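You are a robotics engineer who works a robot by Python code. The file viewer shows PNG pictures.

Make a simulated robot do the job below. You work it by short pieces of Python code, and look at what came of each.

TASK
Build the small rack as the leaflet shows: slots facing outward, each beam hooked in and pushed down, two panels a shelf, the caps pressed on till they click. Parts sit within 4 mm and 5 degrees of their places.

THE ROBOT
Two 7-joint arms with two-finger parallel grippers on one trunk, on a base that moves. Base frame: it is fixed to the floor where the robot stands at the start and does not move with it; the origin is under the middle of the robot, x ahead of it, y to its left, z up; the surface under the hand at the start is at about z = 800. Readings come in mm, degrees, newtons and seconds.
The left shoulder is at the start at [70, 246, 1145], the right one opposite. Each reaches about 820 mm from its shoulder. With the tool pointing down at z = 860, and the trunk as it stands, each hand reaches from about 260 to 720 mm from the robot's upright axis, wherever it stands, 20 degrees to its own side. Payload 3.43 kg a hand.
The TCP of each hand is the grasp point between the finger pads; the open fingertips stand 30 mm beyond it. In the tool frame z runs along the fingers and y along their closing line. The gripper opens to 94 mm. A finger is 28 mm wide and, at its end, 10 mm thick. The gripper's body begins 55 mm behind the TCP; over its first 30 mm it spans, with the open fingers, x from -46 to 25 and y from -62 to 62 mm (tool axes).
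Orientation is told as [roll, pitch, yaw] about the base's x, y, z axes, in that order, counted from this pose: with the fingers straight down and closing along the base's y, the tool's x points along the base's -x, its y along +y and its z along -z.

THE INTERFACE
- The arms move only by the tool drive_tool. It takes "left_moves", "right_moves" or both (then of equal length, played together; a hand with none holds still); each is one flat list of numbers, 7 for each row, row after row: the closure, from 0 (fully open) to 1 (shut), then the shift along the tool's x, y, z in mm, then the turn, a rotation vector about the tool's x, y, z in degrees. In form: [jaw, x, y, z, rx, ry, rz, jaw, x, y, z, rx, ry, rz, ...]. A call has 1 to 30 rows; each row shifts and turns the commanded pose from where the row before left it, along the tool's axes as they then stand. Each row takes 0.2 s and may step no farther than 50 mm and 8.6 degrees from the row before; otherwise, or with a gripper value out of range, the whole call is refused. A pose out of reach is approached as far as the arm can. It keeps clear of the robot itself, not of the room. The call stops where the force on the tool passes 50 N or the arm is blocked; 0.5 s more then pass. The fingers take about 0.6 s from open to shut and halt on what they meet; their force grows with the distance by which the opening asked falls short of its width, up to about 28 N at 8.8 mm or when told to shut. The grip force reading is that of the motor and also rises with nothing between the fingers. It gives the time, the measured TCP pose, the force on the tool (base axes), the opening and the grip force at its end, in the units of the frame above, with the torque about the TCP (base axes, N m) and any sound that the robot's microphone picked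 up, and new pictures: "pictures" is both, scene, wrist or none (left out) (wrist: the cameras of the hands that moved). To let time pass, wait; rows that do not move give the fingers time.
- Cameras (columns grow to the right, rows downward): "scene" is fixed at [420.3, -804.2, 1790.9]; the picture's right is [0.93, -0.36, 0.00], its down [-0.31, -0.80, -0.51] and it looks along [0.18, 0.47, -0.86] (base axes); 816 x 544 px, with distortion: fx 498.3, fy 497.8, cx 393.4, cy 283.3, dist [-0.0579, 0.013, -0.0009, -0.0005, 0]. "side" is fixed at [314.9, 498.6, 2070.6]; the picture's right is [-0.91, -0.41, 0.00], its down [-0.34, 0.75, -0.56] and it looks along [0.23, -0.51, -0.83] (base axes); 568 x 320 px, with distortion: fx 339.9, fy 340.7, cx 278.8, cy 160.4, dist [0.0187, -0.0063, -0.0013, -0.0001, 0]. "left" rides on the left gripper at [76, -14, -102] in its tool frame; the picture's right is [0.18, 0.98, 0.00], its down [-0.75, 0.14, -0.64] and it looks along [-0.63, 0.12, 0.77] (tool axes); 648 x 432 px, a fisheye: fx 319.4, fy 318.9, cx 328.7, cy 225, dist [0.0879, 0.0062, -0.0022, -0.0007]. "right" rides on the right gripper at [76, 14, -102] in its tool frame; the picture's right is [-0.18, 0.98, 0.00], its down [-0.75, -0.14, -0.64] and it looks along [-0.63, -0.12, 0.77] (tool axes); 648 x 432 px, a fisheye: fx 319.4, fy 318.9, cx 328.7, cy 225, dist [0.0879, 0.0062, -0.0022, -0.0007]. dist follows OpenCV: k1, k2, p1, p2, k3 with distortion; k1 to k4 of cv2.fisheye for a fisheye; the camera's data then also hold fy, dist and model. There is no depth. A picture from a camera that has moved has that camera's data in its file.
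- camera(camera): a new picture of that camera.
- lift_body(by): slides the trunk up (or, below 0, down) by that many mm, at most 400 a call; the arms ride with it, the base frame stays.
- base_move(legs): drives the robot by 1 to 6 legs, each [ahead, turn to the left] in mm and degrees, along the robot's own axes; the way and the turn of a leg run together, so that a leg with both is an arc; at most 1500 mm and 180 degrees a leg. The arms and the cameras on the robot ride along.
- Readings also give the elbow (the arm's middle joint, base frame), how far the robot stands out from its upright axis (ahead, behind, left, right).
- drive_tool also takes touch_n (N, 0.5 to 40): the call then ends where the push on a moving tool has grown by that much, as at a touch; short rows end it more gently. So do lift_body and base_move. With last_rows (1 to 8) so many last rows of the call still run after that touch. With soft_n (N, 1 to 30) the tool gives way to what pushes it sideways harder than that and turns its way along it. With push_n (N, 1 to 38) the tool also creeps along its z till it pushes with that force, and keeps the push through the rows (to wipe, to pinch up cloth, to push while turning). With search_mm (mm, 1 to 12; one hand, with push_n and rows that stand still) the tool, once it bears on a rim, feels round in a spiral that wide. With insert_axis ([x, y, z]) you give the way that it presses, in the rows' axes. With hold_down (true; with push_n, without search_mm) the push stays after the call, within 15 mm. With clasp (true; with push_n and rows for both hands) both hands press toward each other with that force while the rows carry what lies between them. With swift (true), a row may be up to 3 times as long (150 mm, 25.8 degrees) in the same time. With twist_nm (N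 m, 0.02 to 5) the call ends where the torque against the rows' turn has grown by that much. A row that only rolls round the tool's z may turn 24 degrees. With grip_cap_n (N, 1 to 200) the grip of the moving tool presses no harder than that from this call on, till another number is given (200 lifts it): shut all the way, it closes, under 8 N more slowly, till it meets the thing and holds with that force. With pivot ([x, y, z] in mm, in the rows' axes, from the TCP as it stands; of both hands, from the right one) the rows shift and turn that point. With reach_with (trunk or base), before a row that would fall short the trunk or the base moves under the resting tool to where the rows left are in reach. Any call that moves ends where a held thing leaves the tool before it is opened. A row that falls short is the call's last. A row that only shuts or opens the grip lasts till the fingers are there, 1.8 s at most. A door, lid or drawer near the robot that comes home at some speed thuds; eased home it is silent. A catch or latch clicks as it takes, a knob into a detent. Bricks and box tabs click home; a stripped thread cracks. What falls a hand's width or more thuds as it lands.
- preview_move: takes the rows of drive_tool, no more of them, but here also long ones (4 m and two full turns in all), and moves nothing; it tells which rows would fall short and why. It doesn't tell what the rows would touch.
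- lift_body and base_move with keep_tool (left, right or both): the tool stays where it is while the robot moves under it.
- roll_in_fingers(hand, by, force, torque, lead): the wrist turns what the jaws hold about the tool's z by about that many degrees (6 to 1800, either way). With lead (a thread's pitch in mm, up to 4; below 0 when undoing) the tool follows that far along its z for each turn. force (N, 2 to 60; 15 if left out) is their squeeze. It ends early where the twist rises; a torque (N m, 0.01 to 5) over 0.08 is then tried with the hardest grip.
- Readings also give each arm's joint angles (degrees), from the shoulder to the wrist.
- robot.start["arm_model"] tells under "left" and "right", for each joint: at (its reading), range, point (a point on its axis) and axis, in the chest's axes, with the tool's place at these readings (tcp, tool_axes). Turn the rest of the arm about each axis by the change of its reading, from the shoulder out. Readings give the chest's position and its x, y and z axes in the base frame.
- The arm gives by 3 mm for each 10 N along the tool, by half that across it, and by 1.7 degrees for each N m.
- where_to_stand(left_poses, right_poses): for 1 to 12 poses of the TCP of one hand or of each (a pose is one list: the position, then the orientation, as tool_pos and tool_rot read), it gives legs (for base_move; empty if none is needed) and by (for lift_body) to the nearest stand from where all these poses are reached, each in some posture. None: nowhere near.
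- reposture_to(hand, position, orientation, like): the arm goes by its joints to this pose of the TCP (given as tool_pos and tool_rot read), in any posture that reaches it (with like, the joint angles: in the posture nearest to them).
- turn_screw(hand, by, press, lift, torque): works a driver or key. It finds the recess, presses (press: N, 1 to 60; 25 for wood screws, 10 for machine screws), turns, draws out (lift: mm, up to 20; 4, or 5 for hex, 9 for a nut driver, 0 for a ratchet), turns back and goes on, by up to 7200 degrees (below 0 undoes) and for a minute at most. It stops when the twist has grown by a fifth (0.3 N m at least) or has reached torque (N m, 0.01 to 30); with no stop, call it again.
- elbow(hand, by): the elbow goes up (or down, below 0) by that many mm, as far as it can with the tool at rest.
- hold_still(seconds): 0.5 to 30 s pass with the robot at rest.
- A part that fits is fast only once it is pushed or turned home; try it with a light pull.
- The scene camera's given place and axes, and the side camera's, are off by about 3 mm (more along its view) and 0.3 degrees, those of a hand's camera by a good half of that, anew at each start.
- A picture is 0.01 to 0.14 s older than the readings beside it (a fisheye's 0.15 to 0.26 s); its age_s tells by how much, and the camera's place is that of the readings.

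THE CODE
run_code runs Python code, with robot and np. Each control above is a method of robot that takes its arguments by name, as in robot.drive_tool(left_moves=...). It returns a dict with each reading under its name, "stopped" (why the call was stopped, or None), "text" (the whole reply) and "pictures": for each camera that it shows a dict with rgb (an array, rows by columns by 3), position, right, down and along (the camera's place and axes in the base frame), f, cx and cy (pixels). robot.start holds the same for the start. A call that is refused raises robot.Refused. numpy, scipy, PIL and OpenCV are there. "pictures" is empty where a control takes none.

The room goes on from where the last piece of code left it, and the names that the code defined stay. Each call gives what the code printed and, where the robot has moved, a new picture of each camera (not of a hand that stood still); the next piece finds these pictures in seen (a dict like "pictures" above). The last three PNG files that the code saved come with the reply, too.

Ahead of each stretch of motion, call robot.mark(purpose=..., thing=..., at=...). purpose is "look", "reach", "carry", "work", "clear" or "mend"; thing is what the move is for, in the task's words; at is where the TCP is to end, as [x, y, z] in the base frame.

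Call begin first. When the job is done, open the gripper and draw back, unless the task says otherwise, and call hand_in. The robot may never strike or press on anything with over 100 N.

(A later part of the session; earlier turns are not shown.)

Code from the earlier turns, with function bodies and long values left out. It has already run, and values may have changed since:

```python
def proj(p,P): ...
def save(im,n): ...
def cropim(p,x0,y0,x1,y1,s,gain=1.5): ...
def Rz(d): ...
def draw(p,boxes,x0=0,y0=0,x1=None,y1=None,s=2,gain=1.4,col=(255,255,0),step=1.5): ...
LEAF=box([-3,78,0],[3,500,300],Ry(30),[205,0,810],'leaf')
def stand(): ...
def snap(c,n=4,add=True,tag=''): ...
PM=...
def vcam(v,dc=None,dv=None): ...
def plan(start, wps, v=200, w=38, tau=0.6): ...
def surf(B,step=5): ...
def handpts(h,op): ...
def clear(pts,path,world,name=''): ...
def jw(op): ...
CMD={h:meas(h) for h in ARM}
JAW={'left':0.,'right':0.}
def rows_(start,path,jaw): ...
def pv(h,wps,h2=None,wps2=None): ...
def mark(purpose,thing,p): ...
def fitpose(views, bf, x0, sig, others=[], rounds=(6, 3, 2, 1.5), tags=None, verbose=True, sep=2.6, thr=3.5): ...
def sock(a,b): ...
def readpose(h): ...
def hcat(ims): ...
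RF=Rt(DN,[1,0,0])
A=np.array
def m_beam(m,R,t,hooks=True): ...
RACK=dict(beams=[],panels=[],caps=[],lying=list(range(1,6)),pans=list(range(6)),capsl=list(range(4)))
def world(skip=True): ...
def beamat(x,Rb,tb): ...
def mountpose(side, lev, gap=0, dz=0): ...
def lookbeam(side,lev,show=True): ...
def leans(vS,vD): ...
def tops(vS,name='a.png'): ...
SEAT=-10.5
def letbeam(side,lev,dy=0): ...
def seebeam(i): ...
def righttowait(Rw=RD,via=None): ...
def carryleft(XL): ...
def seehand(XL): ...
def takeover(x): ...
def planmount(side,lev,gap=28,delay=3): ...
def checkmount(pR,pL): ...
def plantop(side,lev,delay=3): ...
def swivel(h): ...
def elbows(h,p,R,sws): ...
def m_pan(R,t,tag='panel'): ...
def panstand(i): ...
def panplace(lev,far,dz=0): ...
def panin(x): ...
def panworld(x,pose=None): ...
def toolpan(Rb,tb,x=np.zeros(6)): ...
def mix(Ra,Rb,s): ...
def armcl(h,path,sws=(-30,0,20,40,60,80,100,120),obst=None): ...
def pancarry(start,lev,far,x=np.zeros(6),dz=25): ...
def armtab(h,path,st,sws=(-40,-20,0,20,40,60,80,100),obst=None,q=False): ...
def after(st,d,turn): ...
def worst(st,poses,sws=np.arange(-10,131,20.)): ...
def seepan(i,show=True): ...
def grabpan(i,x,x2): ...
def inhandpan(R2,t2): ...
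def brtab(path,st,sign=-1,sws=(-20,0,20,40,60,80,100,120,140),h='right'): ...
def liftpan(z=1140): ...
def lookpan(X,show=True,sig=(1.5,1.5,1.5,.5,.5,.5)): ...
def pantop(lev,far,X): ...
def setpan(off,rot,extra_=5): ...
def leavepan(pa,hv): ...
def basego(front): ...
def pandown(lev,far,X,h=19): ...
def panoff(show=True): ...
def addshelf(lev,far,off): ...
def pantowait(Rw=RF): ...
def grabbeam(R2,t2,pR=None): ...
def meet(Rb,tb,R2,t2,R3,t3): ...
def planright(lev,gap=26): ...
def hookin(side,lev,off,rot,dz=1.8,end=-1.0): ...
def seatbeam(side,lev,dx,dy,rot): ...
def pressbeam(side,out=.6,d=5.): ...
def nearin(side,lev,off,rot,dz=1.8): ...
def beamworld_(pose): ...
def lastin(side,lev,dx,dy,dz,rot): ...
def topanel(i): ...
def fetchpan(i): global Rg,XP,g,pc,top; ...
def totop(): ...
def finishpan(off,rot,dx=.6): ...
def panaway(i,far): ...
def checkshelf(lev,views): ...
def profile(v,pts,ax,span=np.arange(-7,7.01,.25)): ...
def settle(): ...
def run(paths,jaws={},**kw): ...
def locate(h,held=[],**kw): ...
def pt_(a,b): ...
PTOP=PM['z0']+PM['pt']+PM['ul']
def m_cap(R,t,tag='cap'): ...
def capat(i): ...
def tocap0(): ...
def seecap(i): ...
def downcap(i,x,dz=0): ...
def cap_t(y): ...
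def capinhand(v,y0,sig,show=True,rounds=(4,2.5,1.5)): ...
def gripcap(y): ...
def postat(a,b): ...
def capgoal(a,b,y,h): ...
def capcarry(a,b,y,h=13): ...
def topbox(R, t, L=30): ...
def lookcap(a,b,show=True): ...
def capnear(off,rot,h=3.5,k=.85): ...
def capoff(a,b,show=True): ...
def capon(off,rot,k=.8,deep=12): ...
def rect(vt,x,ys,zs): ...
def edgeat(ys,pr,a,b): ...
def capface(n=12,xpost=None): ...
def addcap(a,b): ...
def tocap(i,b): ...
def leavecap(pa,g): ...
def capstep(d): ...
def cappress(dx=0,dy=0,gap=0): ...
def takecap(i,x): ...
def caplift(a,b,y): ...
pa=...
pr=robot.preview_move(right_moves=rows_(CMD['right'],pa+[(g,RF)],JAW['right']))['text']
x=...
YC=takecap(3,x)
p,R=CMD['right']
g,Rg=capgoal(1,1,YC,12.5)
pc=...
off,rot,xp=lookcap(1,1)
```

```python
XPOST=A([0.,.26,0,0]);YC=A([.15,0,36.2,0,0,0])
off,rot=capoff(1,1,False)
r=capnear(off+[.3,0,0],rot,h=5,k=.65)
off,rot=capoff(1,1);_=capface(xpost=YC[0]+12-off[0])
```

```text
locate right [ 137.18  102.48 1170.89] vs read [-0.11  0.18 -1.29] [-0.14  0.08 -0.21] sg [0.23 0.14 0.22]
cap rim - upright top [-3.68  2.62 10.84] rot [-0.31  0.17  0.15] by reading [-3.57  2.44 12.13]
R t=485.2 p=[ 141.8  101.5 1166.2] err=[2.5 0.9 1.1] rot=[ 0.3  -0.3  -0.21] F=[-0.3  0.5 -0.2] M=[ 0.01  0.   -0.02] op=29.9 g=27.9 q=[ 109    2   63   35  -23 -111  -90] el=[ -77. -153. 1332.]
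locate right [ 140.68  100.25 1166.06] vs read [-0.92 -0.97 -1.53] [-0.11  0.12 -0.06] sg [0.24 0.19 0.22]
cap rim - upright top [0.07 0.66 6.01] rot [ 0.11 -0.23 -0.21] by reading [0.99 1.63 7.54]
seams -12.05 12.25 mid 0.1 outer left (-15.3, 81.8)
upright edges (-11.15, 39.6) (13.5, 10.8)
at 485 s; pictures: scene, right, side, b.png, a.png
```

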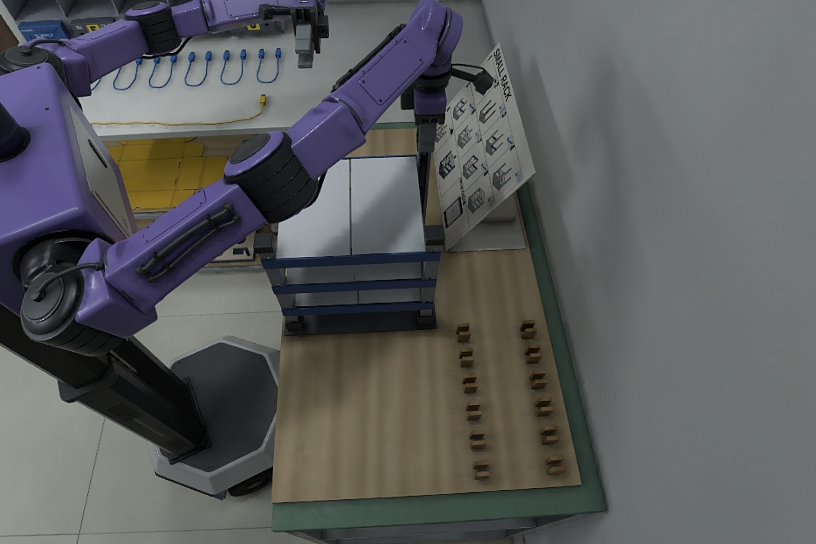

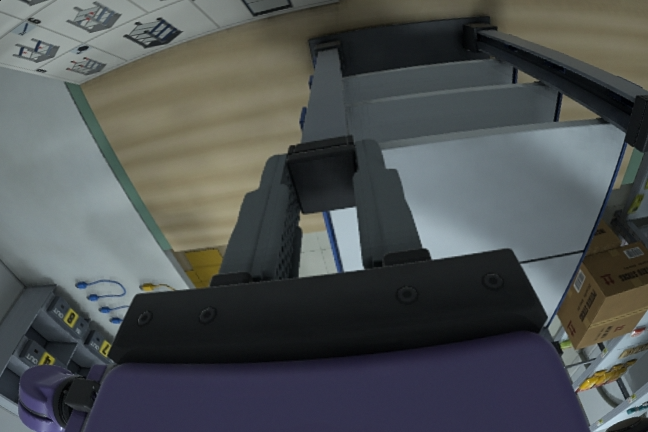

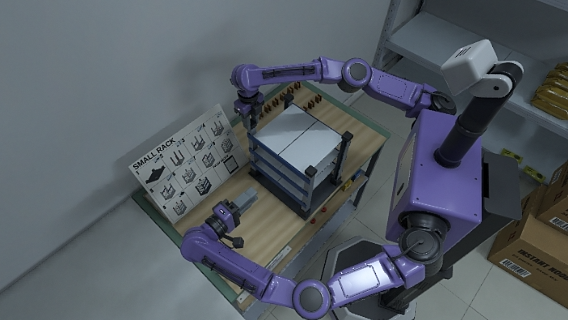

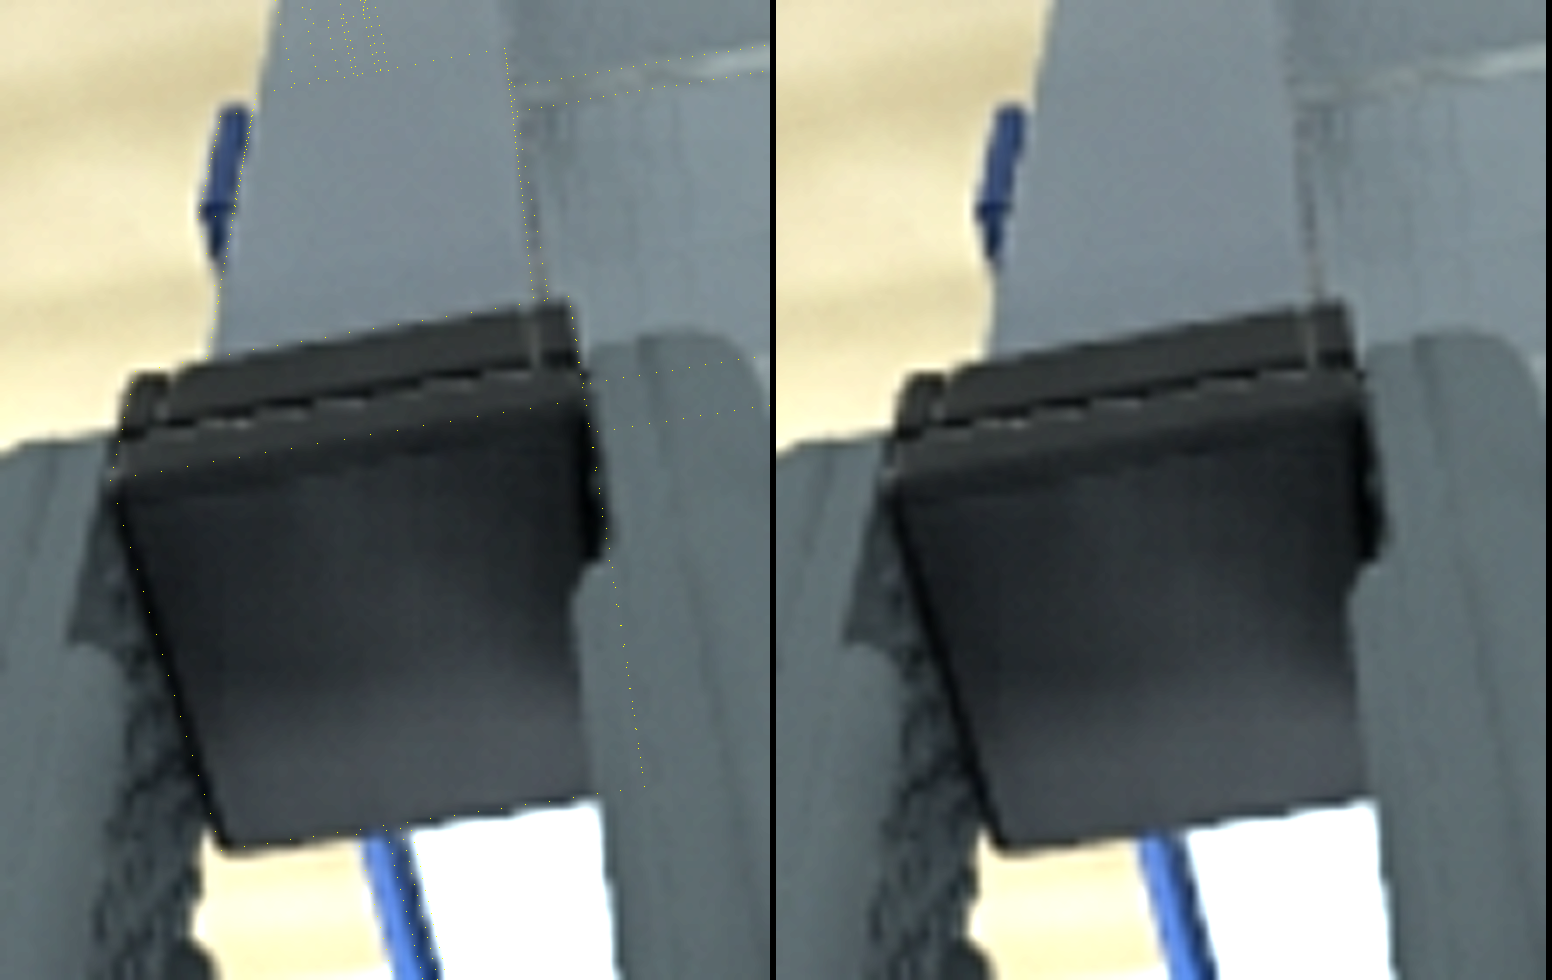

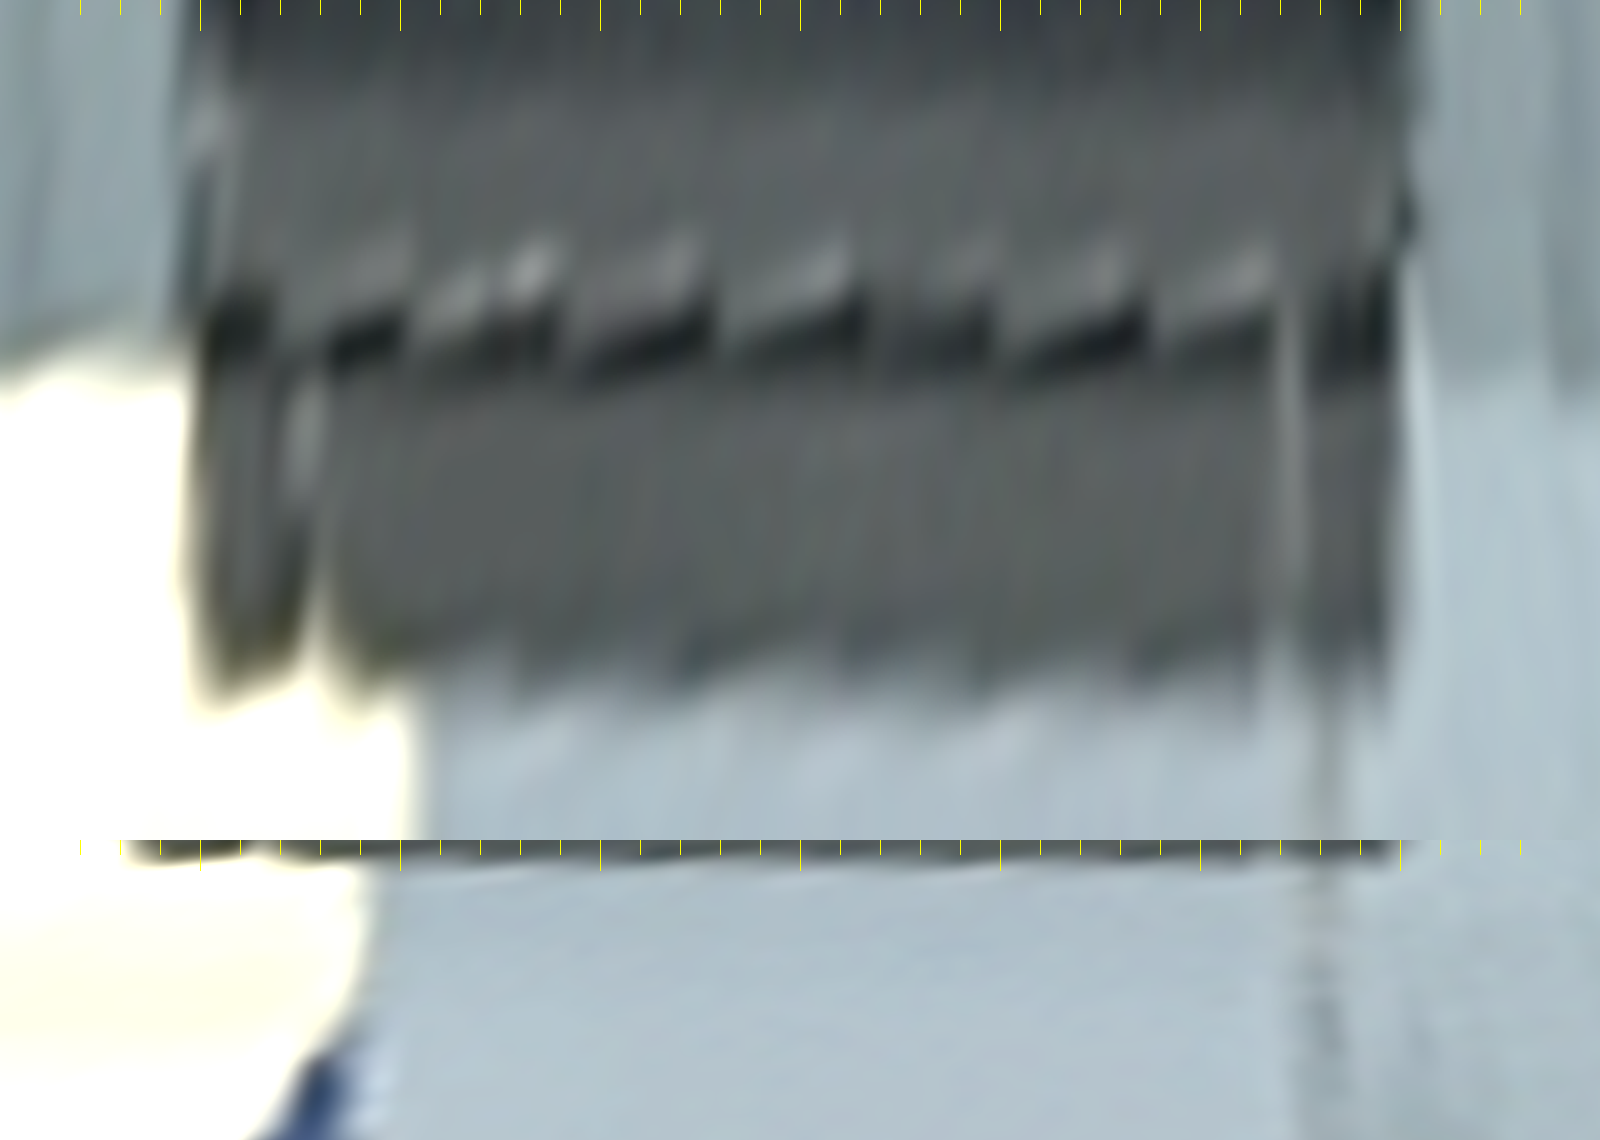

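```python
r=capstep([-.2,-.55,-3.8])
off,rot=capoff(1,1);_=capface(xpost=YC[0]+12-off[0])
if abs(off[0]+.3)<.8 and abs(off[1])<.65:
    r=cappress(-(off[0]+.3)*.6,-off[1]*.6,max(off[2],0));off,rot=capoff(1,1)
```

```text
R t=485.9 p=[ 141.3   99.8 1162. ] err=[ 0.8  0.1 -0.3] rot=[ 0.09 -0.07 -0.  ] F=[ 0.8 -0.5  0.1] M=[ 0.03 -0.01  0.01] op=29.9 g=27.7 q=[ 108    3   66   36  -25 -111  -90] el=[ -79. -158. 1329.]
locate right [ 140.93   99.75 1162.76] vs read [-0.26 -0.22  0.24] [-0.18  0.08 -0.12] sg [0.23 0.18 0.21]
cap rim - upright top [0.33 0.09 2.7 ] rot [-0.   -0.24 -0.31] by reading [0.59 0.31 2.46]
seams -12.0 12.35 mid 0.18 outer left (-15.3, 78.8)
upright edges (-11.95, 36.7) (11.95, 12.5)
R t=488.4 p=[ 139.7   99.6 1151.6] err=[-0.9 -0.1  0. ] rot=[0.2  0.03 0.1 ] F=[ 0.9 -0.2 -0.9] M=[-0.01  0.06 -0.01] op=29.9 g=28.2 q=[ 107    4   65   38  -26 -109  -90] el=[ -77. -160. 1327.]
   >> heard: snap
   >> stopped in row 10 (right hand): the force on the tool changed by as much as was asked; the commanded pose now lies on the row's line, as far along as the tool got
locate right [ 139.62   99.7  1150.95] vs read [ 0.47  0.06 -1.16] [-0.12  0.11 -0.16] sg [0.21 0.17 0.19]
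cap rim - upright top [-1.09  0.08 -9.11] rot [ 0.06 -0.07 -0.4 ] by reading [-1.56  0.01 -7.95]
at 488 s; pictures: scene, right, side, a.png, b.png
```

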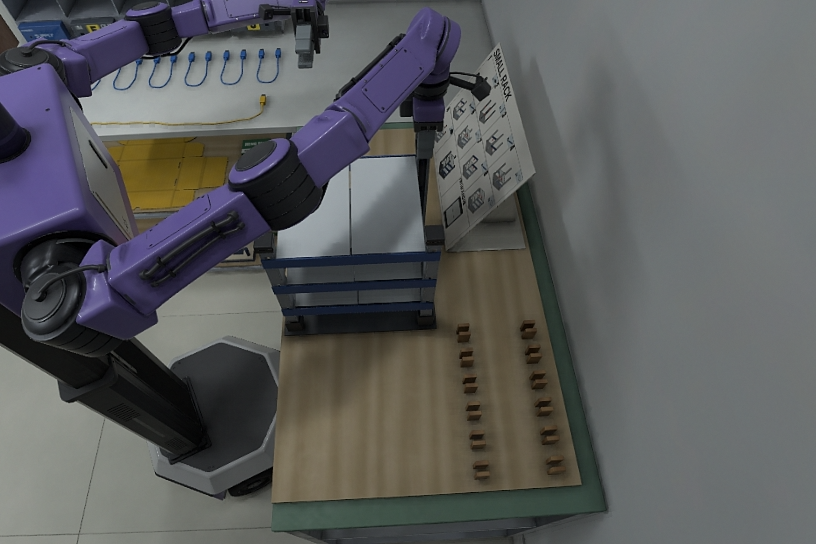

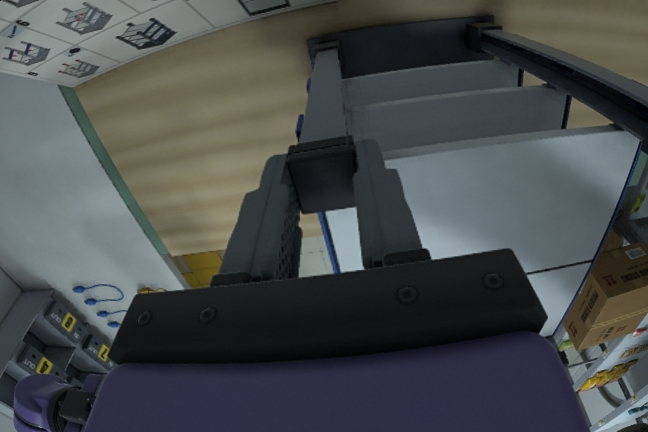

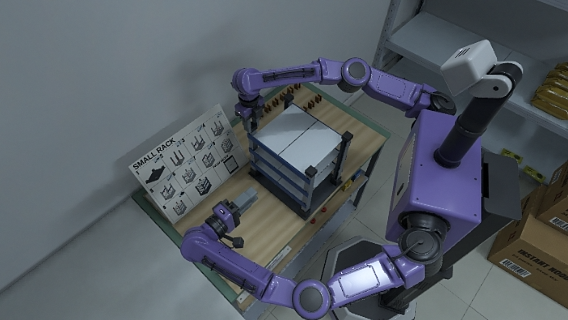

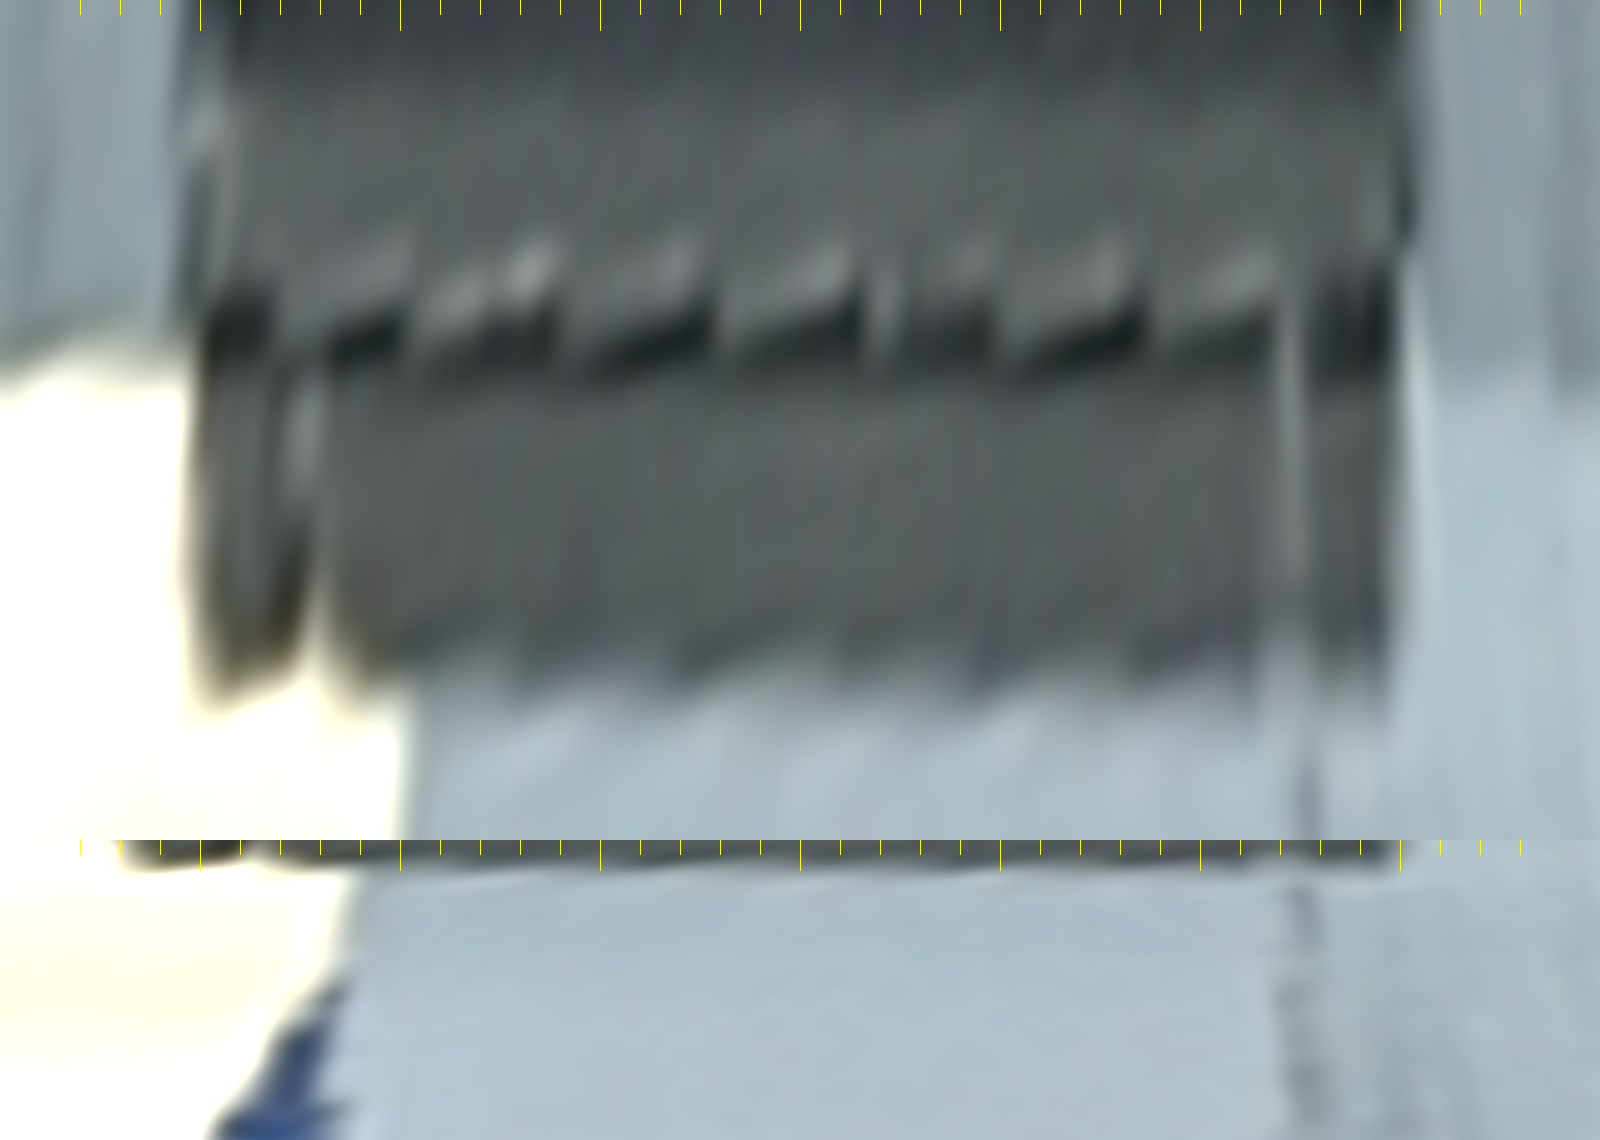

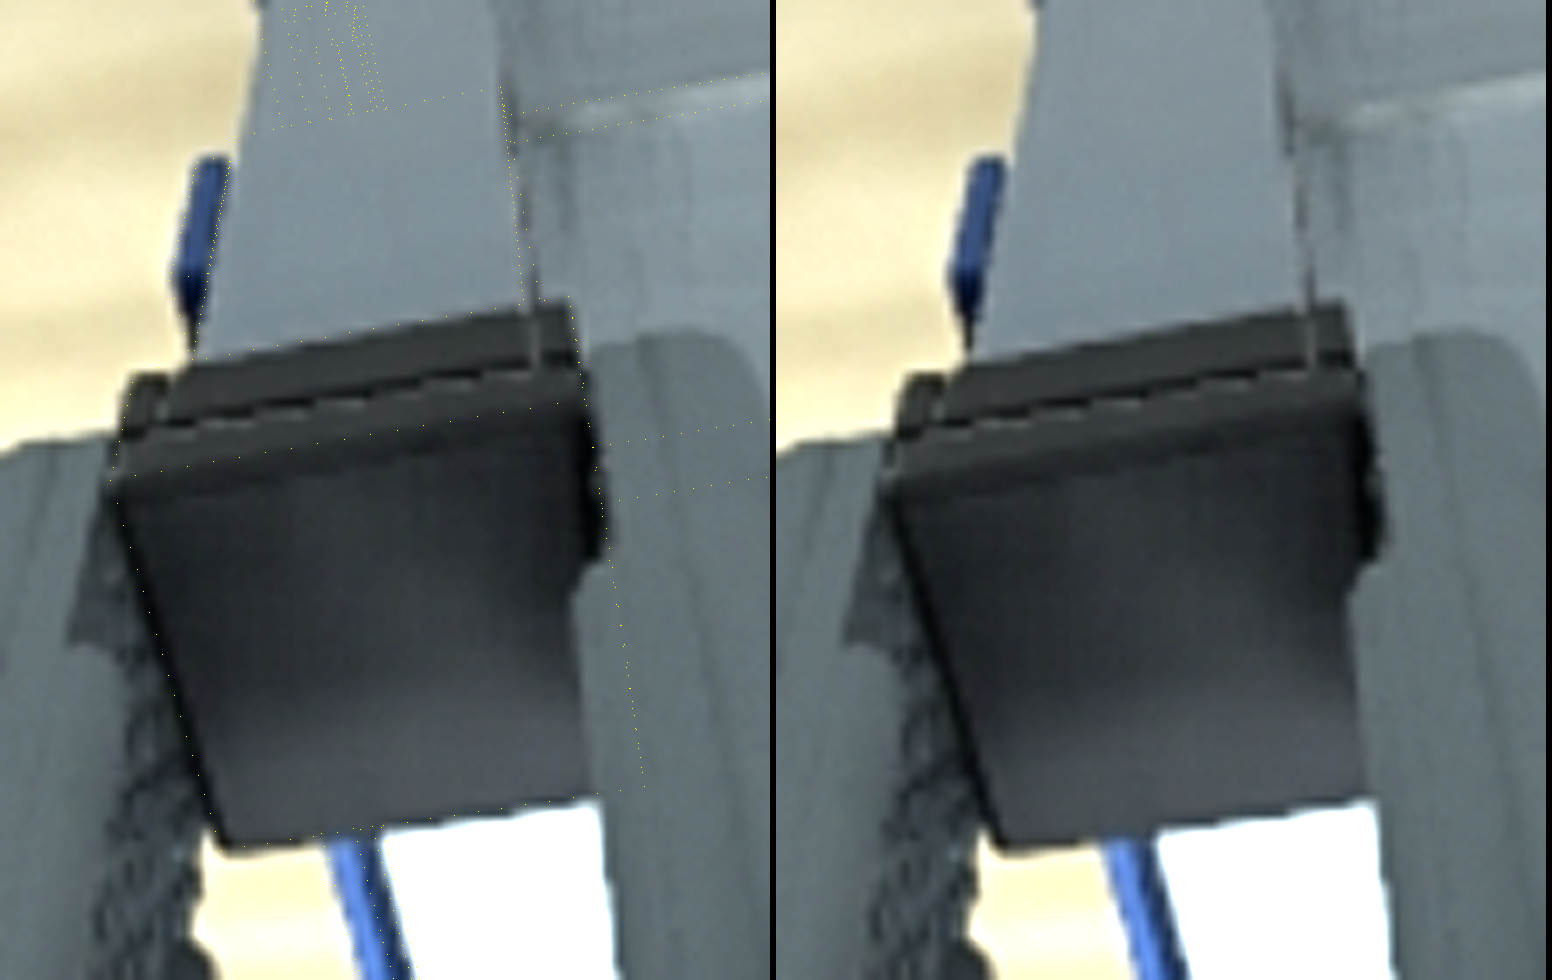

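```python
addcap(1,1)
p,R=CMD['right'];end=A([200,-330,1190.])
pa=plan(CMD['right'],[(p+[0,0,32],R,90),(A([150,30,1212.]),RF),(A([175,-170,1215.]),RF),(end,RF)],v=220,tau=.5)
clear(handpts('right',47),pa[:4],world(),'hand');clear(handpts('right',94),pa[4:],world()+[dict(LEAF,tag='leaf')],'hand open')
pr=robot.preview_move(right_moves=rows_(CMD['right'],pa,JAW['right']))['text'];print(pr)
if 'every row is in reach' in pr:
    mark('clear','cap',end)
    run({'right':[CMD['right']]},{'right':jw(47)})
    CMD['left']=readpose('left')
    r=run({'right':pa,'left':[CMD['left']]},{'right':[jw(47)]*5+[0.],'left':[JAW['left']]*5+[0.]});settle()
```

```text
clear hand 4 {'standing': (11.3, 0, [-8.0, 24.0, 30.0]), 'capon': (8.1, 0, [-14.0, 24.0, 30.0])}
clear hand open 11 {}
every row is in reach
R t=489.1 p=[ 139.7  100.  1152. ] err=[0.  0.3 1.1] rot=[ 0.13 -0.13  0.18] F=[ 0.2  0.9 -0.5] M=[ 0.03 -0.02  0.01] op=46.9 g=0.1 q=[ 107    4   65   37  -26 -110  -90] el=[ -78. -159. 1328.]
   >> left_mean force: [-0.22, -0.08, 0.06]
   >> right_mean force: [0.17, -0.22, -0.09]
R t=492.5 p=[ 205.7 -332.1 1192.6] err=[ 5.7 -2.1  2.6] rot=[-0.2 -0.1  0.7] F=[-0.4 -0.  -0.1] M=[ 0.01  0.01 -0.01] op=94.0 g=0.0 q=[ 125   63   61   68  -35 -121 -113] el=[-103. -452. 1329.]
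L t=492.5 p=[ -84.1  332.1 1177.9] err=[-1.2 -0.6 -0.9] rot=[ 0.05  0.01 -0.  ] F=[0.4 0.3 0.4] M=[ 0.02  0.01 -0.04] op=93.9 g=0.0 q=[  71   42  113   56   30 -130   48] el=[-400.  415. 1188.]
at 493 s; pictures: scene, right, left, side
```

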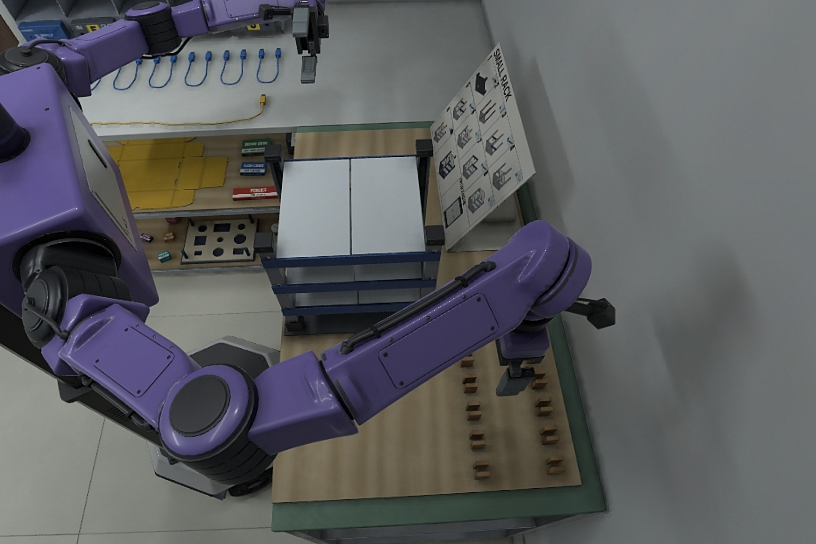

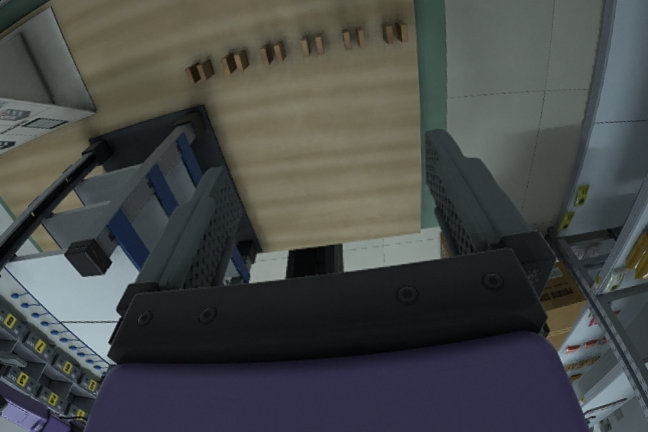

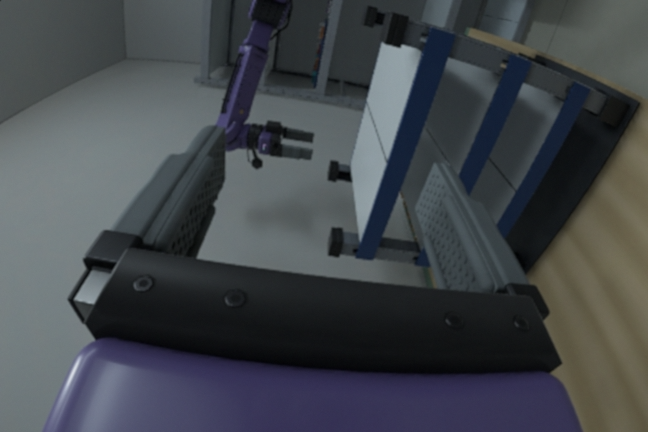

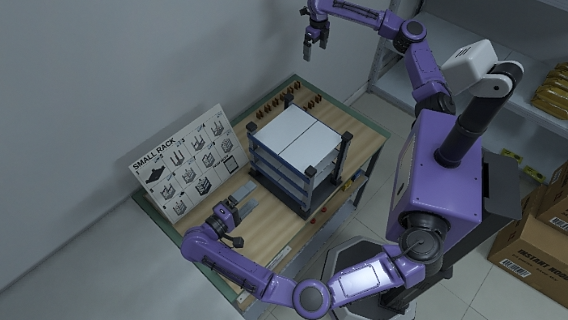

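```python
vS=snap('scene',10,False);vD=snap('side',10,False);vR=locate('right',[]);vL=locate('left',[])
V=[vS,vD,vR,vL]
for lev in range(3):
    try: print('shelf',lev,[np.round(x,1) for x in checkshelf(lev,V)])
    except Exception as e: print(lev,e)
keep=RACK['caps']
for k,(a,b) in enumerate([(-1,-1),(-1,1),(1,-1),(1,1)]):
    RACK['caps']=[c for j,c in enumerate(keep) if j!=k];t=sock(a,b)+[0,0,PTOP-9.1]
    try: x=fitpose(V,lambda x:m_cap(*beamat(x,Rz(PM['yaw']),t)),np.zeros(6),[2,2,2,2,2,2],world(),rounds=(2.5,2,1.5),verbose=False);print('cap',a,b,x.round(1))
    except Exception as e: print(e)
    finally: RACK['caps']=keep
keep=RACK['beams']
for k in range(6):
    b0=keep[k][0];side=int(np.sign(b0['t'][1]));lev=int(round((b0['t'][2]-mountpose(side,0,.3,SEAT)[1][2])/90));Rm,tm=mountpose(side,lev,.3,SEAT)
    RACK['beams']=[c for j,c in enumerate(keep) if j!=k]
    try: x=fitpose(V,lambda x:[dict(b,skip=b['tag'] in('hook','stem')) for b in m_beam(PM,*beamat(x,Rm,tm))],np.zeros(6),[2,2,2,1,1,1],world(),rounds=(2.5,2,1.5),verbose=False);print('beam',side,lev,x.round(1))
    except Exception as e: print(e)
    finally: RACK['beams']=keep
save(hcat([draw(vcam(vS),world(),245,130,455,345,3.6,1.4),cropim(vS['p'],245,130,455,345,3.6,1.4)]),'a.png')
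save(hcat([draw(vcam(vL),world(),315,0,648,300,2.3,1.8),cropim(vL['p'],315,0,648,300,2.3,1.8)]),'b.png')
save(hcat([draw(vcam(vR),world(),0,90,270,350,2.8,1.8),cropim(vR['p'],0,90,270,350,2.8,1.8)]),'c.png')
```

```text
locate right [ 204.17 -332.14 1190.52] vs read [-0.63 -0.76 -2.51] [ 0.15  0.12 -0.05] sg [0.37 0.3  0.32]
locate left [ -82.88  331.37 1177.06] vs read [ 1.08 -1.02 -1.17] [-0.08 -0.01 -0.04] sg [0.3  0.33 0.23]
fit [ 2.08  0.01 -0.23 -0.02  0.03  0.29] +- [0.26 2.   0.23 0.1  0.1  0.26] n [0, 2, 35, 14] med 0.05
fit [-0.12 -0.   -0.11 -0.    0.03  0.39] +- [0.25 2.   0.29 0.1  0.1  0.19] n [3, 0, 0, 18] med 0.06
shelf 0 [array([ 2.1,  0. , -0.2, -0. ,  0. ,  0.3]), array([-0.1, -0. , -0.1, -0. ,  0. ,  0.4])]
fit [ 0.14 -0.    0.04 -0.   -0.03  0.18] +- [0.19 2.   0.21 0.1  0.09 0.23] n [0, 2, 63, 23] med 0.05
fit [ 0.73 -0.01  0.2  -0.01 -0.05 -0.39] +- [0.21 2.   0.26 0.1  0.09 0.15] n [6, 2, 0, 17] med 0.16
shelf 1 [array([ 0.1, -0. ,  0. , -0. , -0. ,  0.2]), array([ 0.7, -0. ,  0.2, -0. , -0. , -0.4])]
fit [ 1.05 -0.01 -0.22 -0.02  0.06  0.12] +- [0.14 2.   0.21 0.09 0.09 0.16] n [74, 24, 58, 37] med 0.05
fit [-1.29  0.02  0.01 -0.   -0.   -0.05] +- [0.29 2.   0.3  0.1  0.1  0.26] n [39, 0, 0, 0] med 0.03
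shelf 2 [array([ 1.1, -0. , -0.2, -0. ,  0.1,  0.1]), array([-1.3,  0. ,  0. , -0. , -0. , -0.1])]
cap -1 -1 [-0.  -0.2  1.  -1.9  0.4  0.1]
cap -1 1 [ 0.   0.2  1.2 -2.7  0.4  0.6]
cap 1 -1 [ 0.4  0.1  0.6  0.2 -0.9  1. ]
cap 1 1 [-0.1  0.3  1.3  0.1  0.4  0.4]
beam -1 0 [-0.  -0.7 -0.4 -0.   0.  -0. ]
beam 1 0 [ 1.1 -0.1 -1.3 -0.  -0.1  0.2]
beam -1 1 [-0.3 -0.1 -0.1  0.   0.1 -0. ]
beam 1 1 [-1.2 -0.7 -0.9 -0.1  0.2 -0.2]
beam -1 2 [ 0.   1.  -1.1 -0.7  0.3  0. ]
beam 1 2 [ 0.  -0.1 -0.5 -0.  -0.2  0.2]
at 493 s; pictures: a.png, b.png, c.png
```

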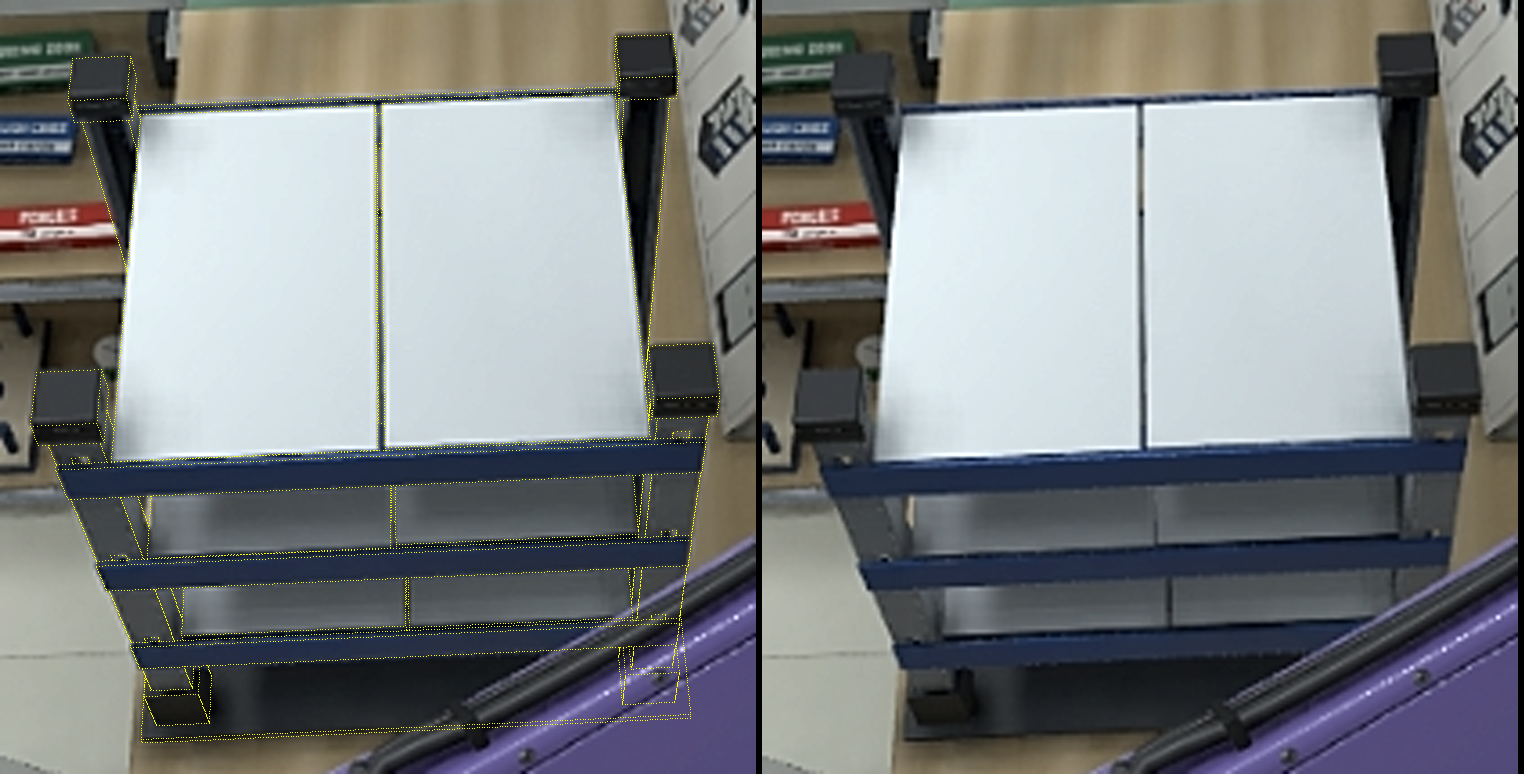

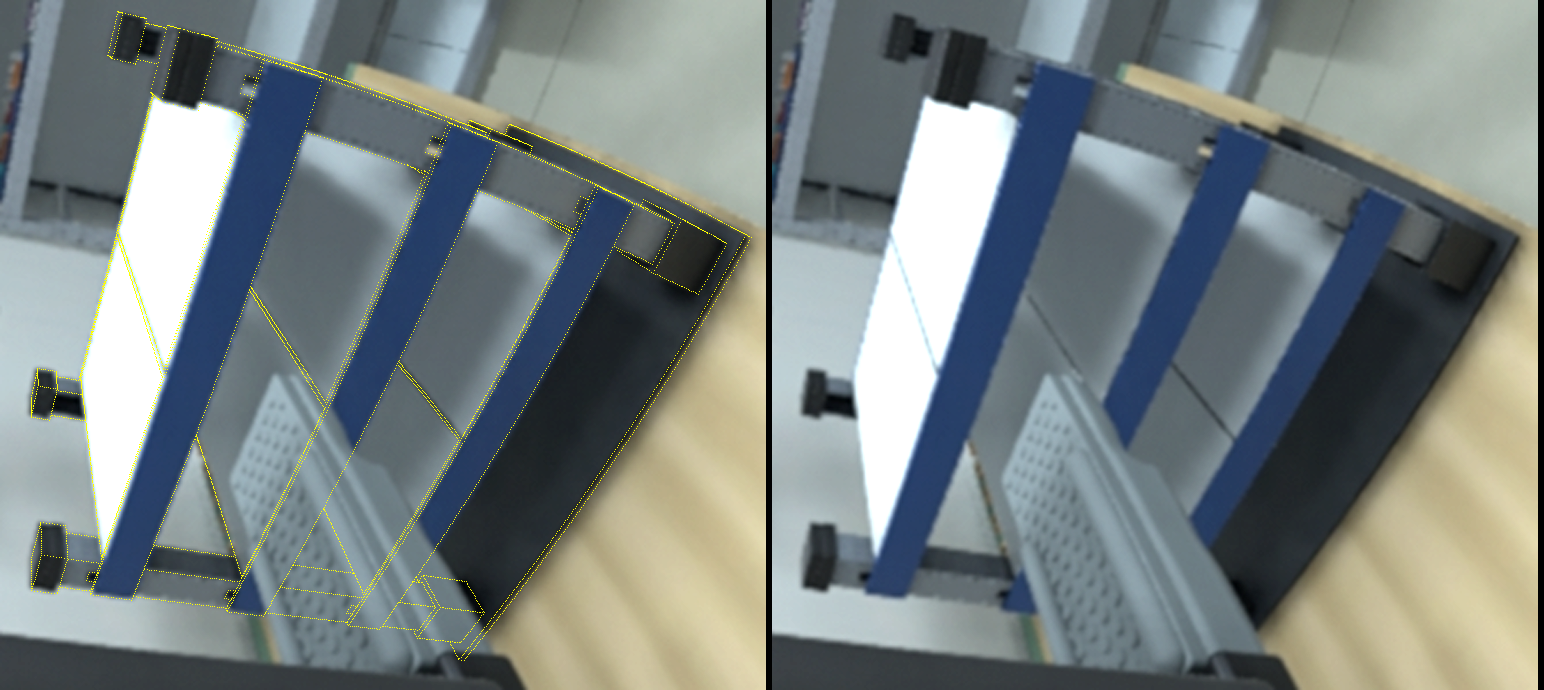

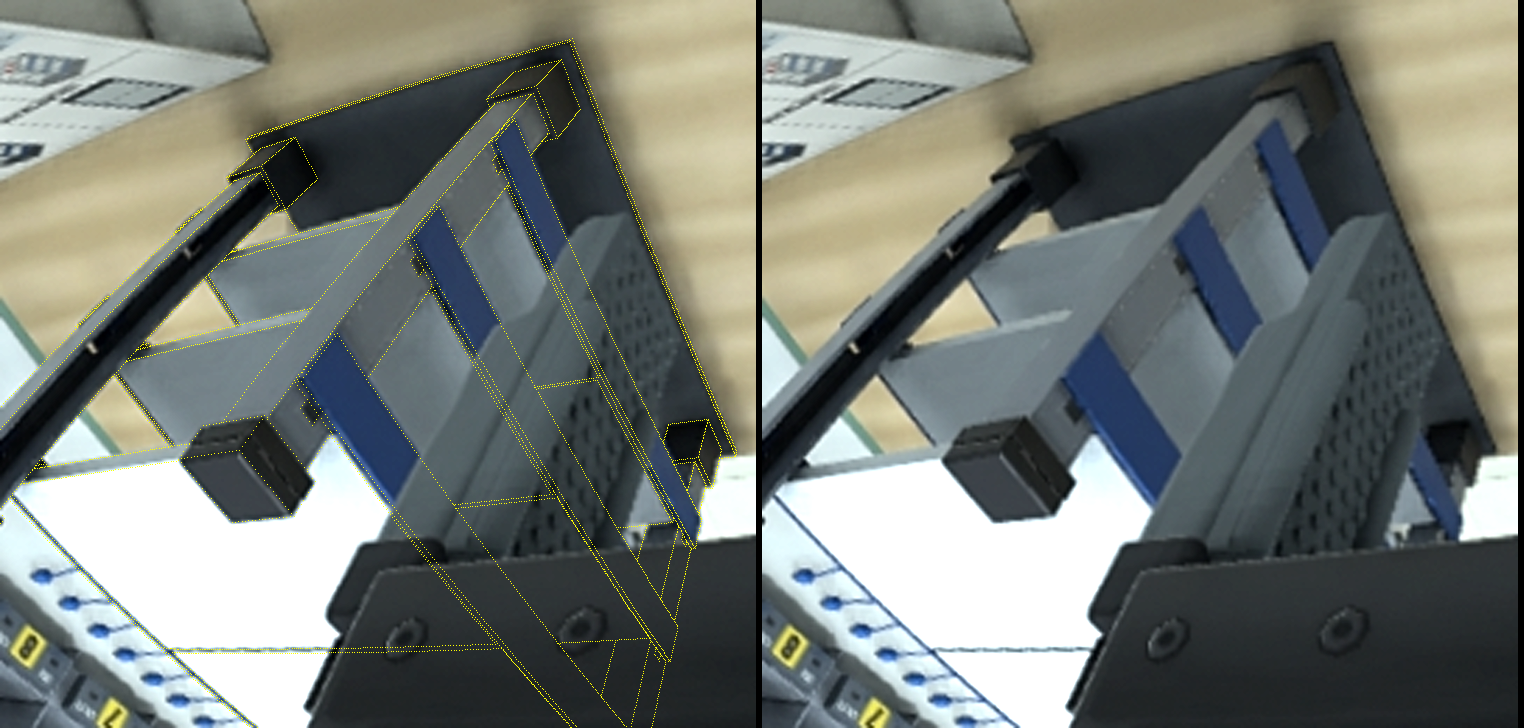

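Request:
hand_in()

```text
Handed in.
```

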